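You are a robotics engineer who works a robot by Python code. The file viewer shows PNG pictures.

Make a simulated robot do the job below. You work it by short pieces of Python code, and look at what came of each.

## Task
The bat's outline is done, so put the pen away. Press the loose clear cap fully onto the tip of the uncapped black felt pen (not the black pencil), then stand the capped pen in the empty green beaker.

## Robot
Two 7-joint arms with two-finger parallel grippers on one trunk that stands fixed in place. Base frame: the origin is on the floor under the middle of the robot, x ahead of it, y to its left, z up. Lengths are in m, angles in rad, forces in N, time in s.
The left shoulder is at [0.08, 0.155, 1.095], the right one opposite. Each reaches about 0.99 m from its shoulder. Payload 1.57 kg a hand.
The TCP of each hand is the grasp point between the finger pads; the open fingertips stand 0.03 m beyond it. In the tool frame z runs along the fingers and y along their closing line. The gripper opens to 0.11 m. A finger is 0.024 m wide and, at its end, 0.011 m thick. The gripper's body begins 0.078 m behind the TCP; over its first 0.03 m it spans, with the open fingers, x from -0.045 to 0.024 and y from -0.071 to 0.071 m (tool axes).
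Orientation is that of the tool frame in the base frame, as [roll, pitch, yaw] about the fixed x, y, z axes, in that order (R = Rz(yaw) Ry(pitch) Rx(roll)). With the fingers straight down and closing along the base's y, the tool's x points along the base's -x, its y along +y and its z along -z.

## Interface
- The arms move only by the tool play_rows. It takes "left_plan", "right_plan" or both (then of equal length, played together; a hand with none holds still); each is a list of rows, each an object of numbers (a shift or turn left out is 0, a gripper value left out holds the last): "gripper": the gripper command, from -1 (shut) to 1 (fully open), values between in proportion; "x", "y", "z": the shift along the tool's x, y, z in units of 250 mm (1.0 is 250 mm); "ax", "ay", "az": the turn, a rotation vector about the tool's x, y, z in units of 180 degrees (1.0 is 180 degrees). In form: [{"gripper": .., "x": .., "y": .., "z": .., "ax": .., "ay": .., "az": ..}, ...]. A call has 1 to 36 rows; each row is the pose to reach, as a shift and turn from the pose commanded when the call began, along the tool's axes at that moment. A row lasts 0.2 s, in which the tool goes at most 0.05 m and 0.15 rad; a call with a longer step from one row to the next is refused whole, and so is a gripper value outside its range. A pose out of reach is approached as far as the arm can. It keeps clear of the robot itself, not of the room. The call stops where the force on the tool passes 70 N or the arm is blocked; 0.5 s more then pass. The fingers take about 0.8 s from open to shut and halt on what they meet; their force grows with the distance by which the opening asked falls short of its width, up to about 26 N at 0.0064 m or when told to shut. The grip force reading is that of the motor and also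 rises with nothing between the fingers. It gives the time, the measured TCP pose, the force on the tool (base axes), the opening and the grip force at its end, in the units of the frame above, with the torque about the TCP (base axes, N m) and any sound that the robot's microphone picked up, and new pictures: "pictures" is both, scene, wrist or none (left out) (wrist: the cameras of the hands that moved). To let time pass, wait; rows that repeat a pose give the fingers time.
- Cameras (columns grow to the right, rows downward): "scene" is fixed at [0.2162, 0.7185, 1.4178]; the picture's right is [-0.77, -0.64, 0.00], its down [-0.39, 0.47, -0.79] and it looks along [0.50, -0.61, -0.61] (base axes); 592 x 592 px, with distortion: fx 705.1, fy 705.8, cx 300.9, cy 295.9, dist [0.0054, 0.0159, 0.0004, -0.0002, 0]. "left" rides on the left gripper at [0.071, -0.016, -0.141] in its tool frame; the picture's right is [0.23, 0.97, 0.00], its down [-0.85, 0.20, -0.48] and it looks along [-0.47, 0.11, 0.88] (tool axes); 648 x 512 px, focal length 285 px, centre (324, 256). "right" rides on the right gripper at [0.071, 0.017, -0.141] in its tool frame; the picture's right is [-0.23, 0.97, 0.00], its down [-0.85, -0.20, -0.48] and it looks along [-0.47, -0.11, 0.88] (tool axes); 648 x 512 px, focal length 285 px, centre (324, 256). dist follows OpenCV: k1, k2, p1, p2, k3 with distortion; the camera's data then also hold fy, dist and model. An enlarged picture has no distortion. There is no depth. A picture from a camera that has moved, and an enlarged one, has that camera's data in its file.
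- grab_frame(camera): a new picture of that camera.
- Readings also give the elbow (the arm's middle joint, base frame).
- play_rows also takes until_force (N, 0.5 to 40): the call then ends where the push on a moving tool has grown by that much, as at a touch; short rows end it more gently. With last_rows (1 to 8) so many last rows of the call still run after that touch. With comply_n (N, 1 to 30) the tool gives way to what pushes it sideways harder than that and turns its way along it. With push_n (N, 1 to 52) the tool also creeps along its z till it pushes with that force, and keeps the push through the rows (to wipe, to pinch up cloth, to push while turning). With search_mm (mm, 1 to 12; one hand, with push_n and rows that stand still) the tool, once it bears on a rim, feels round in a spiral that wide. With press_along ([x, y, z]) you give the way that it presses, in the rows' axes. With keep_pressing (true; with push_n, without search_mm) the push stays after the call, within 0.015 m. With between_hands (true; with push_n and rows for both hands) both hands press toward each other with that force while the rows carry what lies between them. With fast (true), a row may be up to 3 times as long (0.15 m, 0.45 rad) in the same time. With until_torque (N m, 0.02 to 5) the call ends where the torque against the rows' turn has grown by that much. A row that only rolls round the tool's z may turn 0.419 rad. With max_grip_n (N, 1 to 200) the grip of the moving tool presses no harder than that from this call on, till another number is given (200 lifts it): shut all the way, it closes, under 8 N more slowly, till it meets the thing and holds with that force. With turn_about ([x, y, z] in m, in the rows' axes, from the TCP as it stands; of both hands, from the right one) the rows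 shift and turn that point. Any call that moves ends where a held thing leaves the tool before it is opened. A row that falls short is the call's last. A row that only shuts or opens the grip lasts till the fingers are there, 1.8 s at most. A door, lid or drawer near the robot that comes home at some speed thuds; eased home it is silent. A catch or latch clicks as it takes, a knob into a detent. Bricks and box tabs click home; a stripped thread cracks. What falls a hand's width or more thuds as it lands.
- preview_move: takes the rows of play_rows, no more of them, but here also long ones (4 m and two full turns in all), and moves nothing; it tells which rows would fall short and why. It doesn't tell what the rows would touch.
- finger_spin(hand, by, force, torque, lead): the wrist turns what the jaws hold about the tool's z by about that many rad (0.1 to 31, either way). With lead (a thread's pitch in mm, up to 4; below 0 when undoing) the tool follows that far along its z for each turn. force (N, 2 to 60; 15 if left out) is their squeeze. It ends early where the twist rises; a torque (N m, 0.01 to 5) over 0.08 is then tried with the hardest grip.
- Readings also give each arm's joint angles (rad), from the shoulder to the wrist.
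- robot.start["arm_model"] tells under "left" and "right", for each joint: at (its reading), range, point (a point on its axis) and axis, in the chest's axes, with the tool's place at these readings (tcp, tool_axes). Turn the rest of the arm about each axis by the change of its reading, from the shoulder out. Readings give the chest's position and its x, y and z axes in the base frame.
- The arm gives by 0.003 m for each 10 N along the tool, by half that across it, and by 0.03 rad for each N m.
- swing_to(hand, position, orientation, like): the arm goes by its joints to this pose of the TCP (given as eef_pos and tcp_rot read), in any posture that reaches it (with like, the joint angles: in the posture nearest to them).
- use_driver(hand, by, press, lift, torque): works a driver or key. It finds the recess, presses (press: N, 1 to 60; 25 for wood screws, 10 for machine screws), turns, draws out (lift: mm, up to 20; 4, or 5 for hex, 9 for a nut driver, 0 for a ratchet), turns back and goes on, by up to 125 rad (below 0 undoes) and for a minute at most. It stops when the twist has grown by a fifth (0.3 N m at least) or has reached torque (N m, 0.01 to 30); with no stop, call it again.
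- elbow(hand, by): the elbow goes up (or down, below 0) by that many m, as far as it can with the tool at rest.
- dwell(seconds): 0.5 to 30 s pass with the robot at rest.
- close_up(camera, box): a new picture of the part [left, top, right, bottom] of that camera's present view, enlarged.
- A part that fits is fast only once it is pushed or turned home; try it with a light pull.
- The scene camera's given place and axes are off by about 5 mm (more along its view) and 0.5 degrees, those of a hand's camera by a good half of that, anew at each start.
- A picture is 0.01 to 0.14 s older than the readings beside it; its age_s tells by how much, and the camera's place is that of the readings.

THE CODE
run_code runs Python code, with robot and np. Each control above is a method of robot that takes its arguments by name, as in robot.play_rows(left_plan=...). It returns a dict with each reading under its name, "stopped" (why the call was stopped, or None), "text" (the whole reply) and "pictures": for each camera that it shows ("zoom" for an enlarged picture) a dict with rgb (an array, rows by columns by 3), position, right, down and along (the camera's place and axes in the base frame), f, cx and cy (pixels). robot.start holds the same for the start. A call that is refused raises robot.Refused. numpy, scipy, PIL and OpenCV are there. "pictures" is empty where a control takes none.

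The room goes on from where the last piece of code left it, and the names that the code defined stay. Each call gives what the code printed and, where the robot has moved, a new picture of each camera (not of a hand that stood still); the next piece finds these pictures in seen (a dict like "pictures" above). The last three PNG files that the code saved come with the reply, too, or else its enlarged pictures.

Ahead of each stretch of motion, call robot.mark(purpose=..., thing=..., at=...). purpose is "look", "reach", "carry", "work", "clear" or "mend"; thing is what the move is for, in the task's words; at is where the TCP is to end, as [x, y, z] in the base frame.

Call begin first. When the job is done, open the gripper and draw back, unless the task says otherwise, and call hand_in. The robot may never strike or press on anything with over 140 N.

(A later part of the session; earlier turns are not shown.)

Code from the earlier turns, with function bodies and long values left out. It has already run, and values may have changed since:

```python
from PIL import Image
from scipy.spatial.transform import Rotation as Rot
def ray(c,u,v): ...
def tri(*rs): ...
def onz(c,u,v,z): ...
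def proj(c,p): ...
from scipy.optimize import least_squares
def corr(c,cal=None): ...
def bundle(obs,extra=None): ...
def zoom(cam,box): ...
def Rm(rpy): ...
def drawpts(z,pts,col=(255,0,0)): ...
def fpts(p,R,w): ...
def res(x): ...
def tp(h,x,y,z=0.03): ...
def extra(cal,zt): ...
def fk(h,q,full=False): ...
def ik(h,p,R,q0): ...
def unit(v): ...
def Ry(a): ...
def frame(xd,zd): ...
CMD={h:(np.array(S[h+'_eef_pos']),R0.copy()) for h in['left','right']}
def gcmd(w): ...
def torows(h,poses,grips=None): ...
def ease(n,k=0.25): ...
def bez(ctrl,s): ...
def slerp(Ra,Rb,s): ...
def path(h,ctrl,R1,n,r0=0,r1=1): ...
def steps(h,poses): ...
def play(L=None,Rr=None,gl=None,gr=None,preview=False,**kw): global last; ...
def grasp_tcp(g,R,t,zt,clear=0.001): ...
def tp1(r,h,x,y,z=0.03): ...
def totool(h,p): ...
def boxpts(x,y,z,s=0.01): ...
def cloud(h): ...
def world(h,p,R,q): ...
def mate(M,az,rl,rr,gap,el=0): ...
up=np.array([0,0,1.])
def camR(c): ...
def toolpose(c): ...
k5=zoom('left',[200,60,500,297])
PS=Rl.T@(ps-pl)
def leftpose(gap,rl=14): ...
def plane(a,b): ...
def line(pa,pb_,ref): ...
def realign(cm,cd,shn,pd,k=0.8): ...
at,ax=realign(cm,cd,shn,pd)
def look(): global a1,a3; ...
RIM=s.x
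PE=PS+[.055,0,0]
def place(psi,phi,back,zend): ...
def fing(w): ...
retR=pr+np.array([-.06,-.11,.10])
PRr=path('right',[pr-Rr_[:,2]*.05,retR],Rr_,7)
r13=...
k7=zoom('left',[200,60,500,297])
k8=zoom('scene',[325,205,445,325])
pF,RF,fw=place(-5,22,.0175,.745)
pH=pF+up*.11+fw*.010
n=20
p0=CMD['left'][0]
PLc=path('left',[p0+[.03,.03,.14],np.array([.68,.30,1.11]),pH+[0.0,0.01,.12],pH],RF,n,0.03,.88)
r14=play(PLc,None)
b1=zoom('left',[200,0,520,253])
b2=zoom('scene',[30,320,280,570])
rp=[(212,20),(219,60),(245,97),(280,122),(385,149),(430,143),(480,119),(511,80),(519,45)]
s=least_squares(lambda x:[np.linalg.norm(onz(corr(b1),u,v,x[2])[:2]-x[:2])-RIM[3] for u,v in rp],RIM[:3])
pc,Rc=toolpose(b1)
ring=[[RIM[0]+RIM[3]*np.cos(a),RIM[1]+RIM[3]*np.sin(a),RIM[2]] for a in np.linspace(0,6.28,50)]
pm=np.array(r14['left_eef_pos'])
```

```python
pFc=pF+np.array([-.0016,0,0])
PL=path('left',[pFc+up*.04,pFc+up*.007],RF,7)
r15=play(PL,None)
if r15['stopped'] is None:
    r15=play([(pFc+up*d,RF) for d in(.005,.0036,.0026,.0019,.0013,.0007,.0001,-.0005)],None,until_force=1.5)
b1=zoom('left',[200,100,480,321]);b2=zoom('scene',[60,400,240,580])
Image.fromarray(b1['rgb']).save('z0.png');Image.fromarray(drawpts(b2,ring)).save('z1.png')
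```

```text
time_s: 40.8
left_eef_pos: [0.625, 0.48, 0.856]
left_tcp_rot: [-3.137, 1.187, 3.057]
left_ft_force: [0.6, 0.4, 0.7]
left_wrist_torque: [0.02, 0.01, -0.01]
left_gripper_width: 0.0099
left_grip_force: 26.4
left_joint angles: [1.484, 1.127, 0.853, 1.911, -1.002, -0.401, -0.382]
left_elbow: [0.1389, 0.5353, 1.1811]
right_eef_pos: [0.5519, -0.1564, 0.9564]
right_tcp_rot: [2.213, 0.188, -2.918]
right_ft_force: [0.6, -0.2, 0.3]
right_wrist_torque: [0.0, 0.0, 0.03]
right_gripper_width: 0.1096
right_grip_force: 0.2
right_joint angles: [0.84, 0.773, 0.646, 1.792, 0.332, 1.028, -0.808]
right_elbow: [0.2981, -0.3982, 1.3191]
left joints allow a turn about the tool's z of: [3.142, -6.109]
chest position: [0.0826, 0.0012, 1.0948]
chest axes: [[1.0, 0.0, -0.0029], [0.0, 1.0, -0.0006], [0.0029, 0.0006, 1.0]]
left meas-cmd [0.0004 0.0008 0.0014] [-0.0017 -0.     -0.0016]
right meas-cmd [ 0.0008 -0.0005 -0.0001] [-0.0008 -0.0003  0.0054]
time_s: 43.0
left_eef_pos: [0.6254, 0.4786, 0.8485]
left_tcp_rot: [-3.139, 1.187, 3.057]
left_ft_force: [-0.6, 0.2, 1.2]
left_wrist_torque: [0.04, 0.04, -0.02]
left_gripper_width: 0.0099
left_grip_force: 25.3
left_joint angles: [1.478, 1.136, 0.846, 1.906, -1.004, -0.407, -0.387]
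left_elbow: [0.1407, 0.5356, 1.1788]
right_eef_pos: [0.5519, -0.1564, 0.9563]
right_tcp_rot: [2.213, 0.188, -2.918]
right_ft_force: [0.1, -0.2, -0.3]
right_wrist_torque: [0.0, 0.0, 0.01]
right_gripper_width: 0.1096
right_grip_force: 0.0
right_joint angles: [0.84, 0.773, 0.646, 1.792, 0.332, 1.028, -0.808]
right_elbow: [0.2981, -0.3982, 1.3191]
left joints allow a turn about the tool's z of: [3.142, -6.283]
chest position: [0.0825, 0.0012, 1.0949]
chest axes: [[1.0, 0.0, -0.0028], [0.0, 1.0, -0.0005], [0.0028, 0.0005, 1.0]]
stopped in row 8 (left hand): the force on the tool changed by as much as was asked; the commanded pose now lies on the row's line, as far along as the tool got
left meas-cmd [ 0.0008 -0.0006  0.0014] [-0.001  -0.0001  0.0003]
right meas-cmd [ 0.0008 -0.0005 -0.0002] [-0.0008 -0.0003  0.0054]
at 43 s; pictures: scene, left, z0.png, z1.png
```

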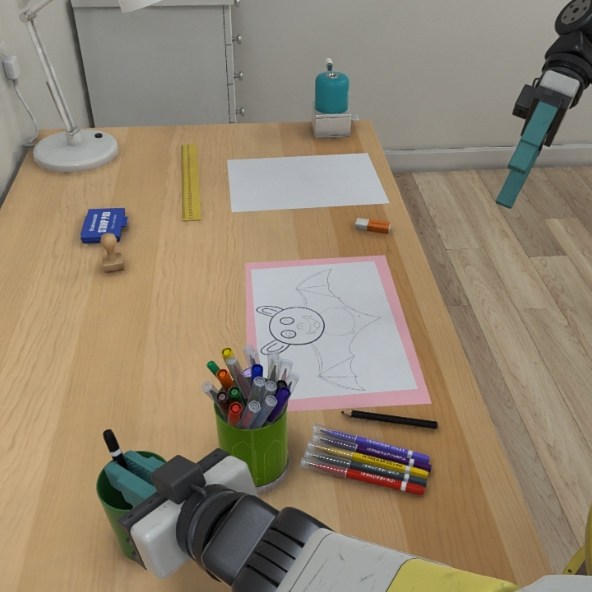

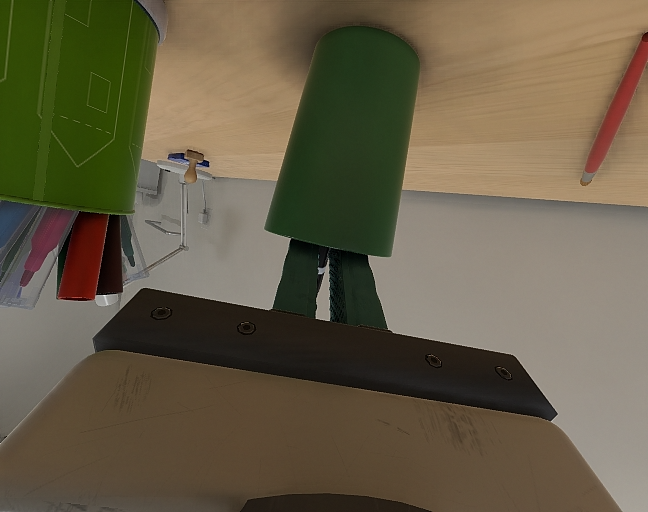

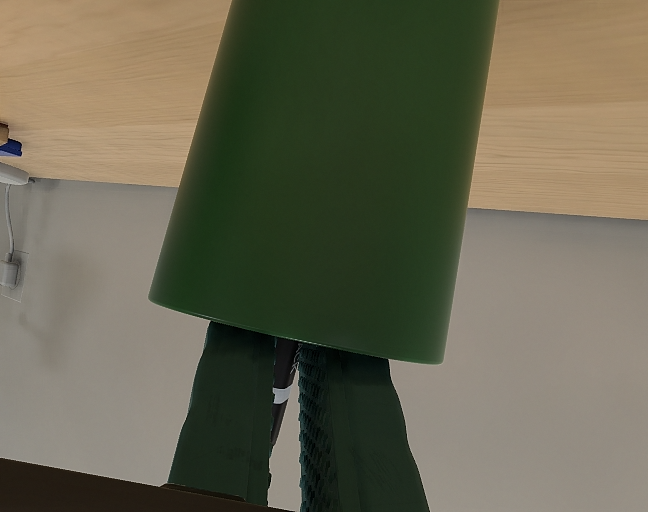

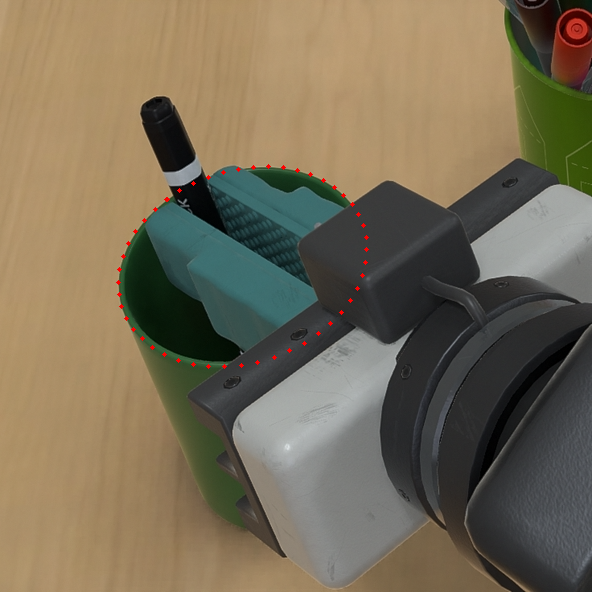

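```python
p0=CMD['left'][0]
pOut=p0-fw*.06+up*.16
robot.mark(purpose="clear",thing="capped black felt pen in the green beaker",at=list(map(float,pOut)))
r16=play([(p0,RF)]*3,None,[.017]*3)
b2=zoom('scene',[60,400,240,580])
Image.fromarray(drawpts(b2,ring)).save('z0.png')
if r16['left_gripper_width']>.014:
    PL=path('left',[p0-fw*.02+up*.03,pOut],RF,9)
    r17=play(PL,None,[None,None,None,None,.04,.07,.11,.11,.11])
```

```text
time_s: 43.9
left_eef_pos: [0.6249, 0.4788, 0.8485]
left_tcp_rot: [-3.137, 1.185, 3.058]
left_ft_force: [-0.1, -0.2, 0.2]
left_mean force: [0.41, 0.16, 0.33]
left_wrist_torque: [-0.03, 0.0, 0.0]
left_gripper_width: 0.0168
left_grip_force: 0.1
left_joint angles: [1.48, 1.136, 0.846, 1.906, -1.005, -0.405, -0.386]
left_elbow: [0.1407, 0.5356, 1.1788]
right_eef_pos: [0.5519, -0.1564, 0.9564]
right_tcp_rot: [2.213, 0.188, -2.918]
right_ft_force: [1.0, 0.0, 0.1]
right_mean force: [0.15, -0.35, 0.3]
right_wrist_torque: [-0.01, 0.0, -0.01]
right_gripper_width: 0.1096
right_grip_force: 0.1
right_joint angles: [0.84, 0.773, 0.646, 1.792, 0.332, 1.028, -0.808]
right_elbow: [0.2981, -0.3982, 1.3191]
left joints allow a turn about the tool's z of: [3.142, -6.283]
chest position: [0.0826, 0.0012, 1.0948]
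chest axes: [[1.0, 0.0, -0.0029], [0.0, 1.0, -0.0006], [0.0029, 0.0006, 1.0]]
left meas-cmd [ 0.0003 -0.0004  0.0014] [-0.0016  0.002  -0.0006]
right meas-cmd [ 0.0008 -0.0005 -0.0001] [-0.0008 -0.0003  0.0054]
time_s: 46.4
left_eef_pos: [0.5659, 0.4844, 1.0087]
left_tcp_rot: [-3.138, 1.186, 3.052]
left_ft_force: [0.7, 0.0, 0.2]
left_wrist_torque: [0.01, -0.02, 0.01]
left_gripper_width: 0.1096
left_grip_force: 0.1
left_joint angles: [1.827, 0.894, 1.232, 2.108, -1.148, -0.182, -0.098]
left_elbow: [0.0375, 0.5024, 1.2814]
right_eef_pos: [0.5519, -0.1565, 0.9563]
right_tcp_rot: [2.213, 0.188, -2.918]
right_ft_force: [0.6, -0.4, 0.1]
right_wrist_torque: [-0.01, 0.02, -0.02]
right_gripper_width: 0.1096
right_grip_force: 0.0
right_joint angles: [0.838, 0.773, 0.646, 1.791, 0.332, 1.03, -0.808]
right_elbow: [0.2981, -0.3982, 1.3191]
left joints allow a turn about the tool's z of: [3.316, -5.934]
chest position: [0.0822, 0.0011, 1.0949]
chest axes: [[1.0, 0.0, -0.0026], [0.0, 1.0, -0.0005], [0.0026, 0.0005, 1.0]]
left meas-cmd [ 0.0011 -0.      0.0016] [-0.0013  0.0009 -0.0057]
right meas-cmd [ 0.0008 -0.0006 -0.0002] [-0.0008 -0.0003  0.0054]
at 46 s; pictures: scene, left, z0.png
```

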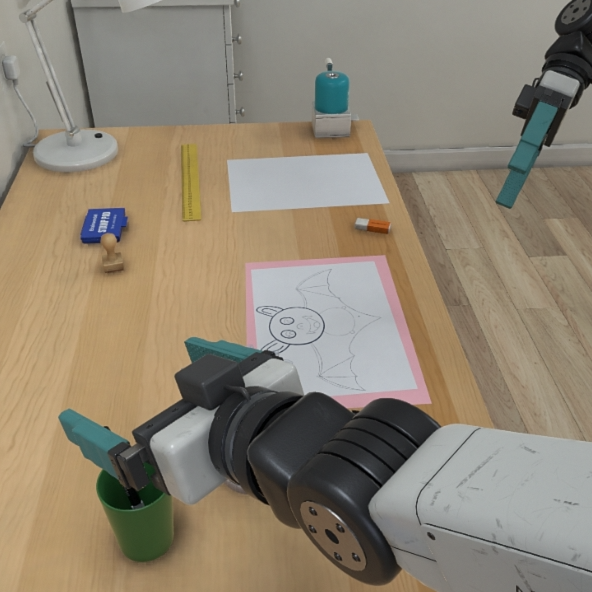

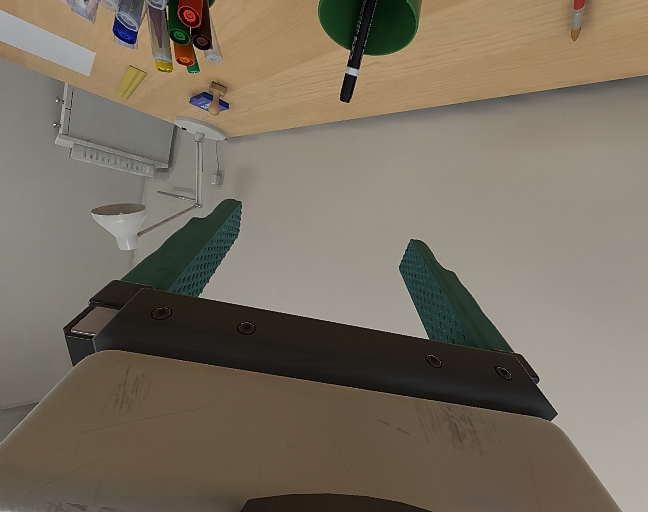

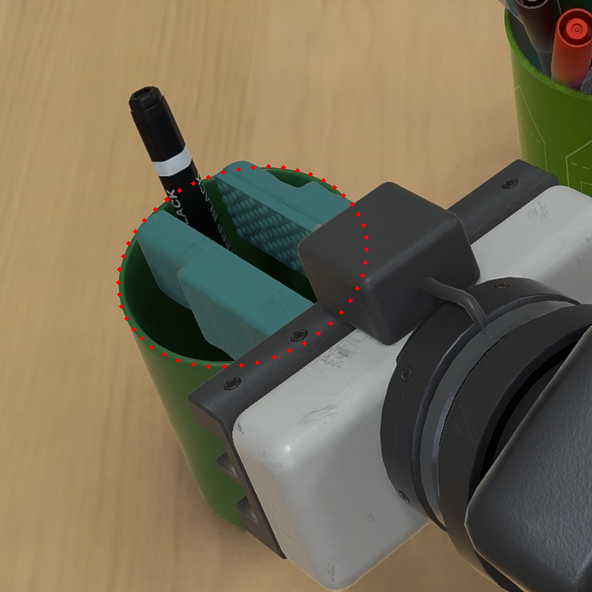

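```python
e1=zoom('scene',[85,445,195,555]);e2=zoom('left',[290,0,450,126]);e3=zoom('right',[280,60,520,250])
Image.fromarray(e1['rgb']).save('z0.png');Image.fromarray(np.hstack([e2['rgb'],e3['rgb']])).save('z1.png')
```

```text
at 46 s; pictures: z0.png, z1.png
```

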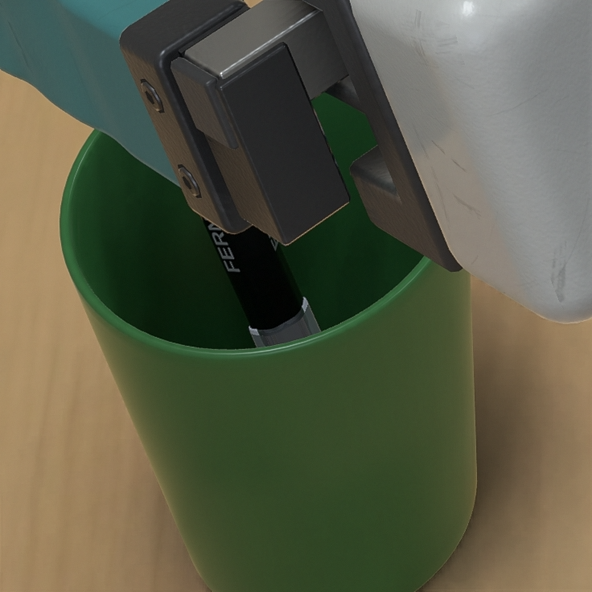

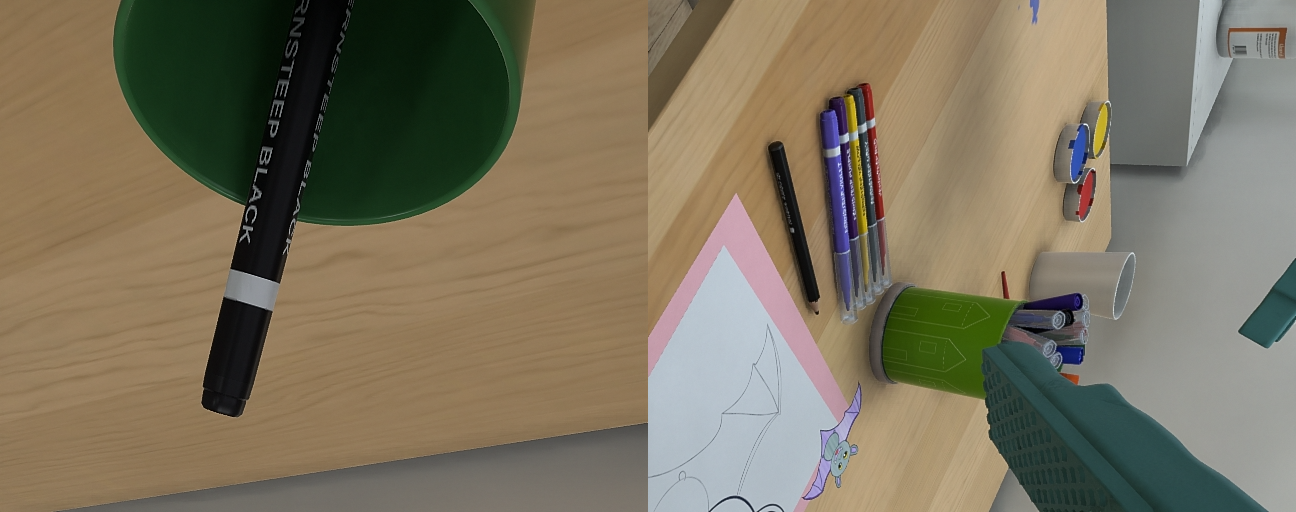

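Request:
hand_in()

```text
Handed in.
```

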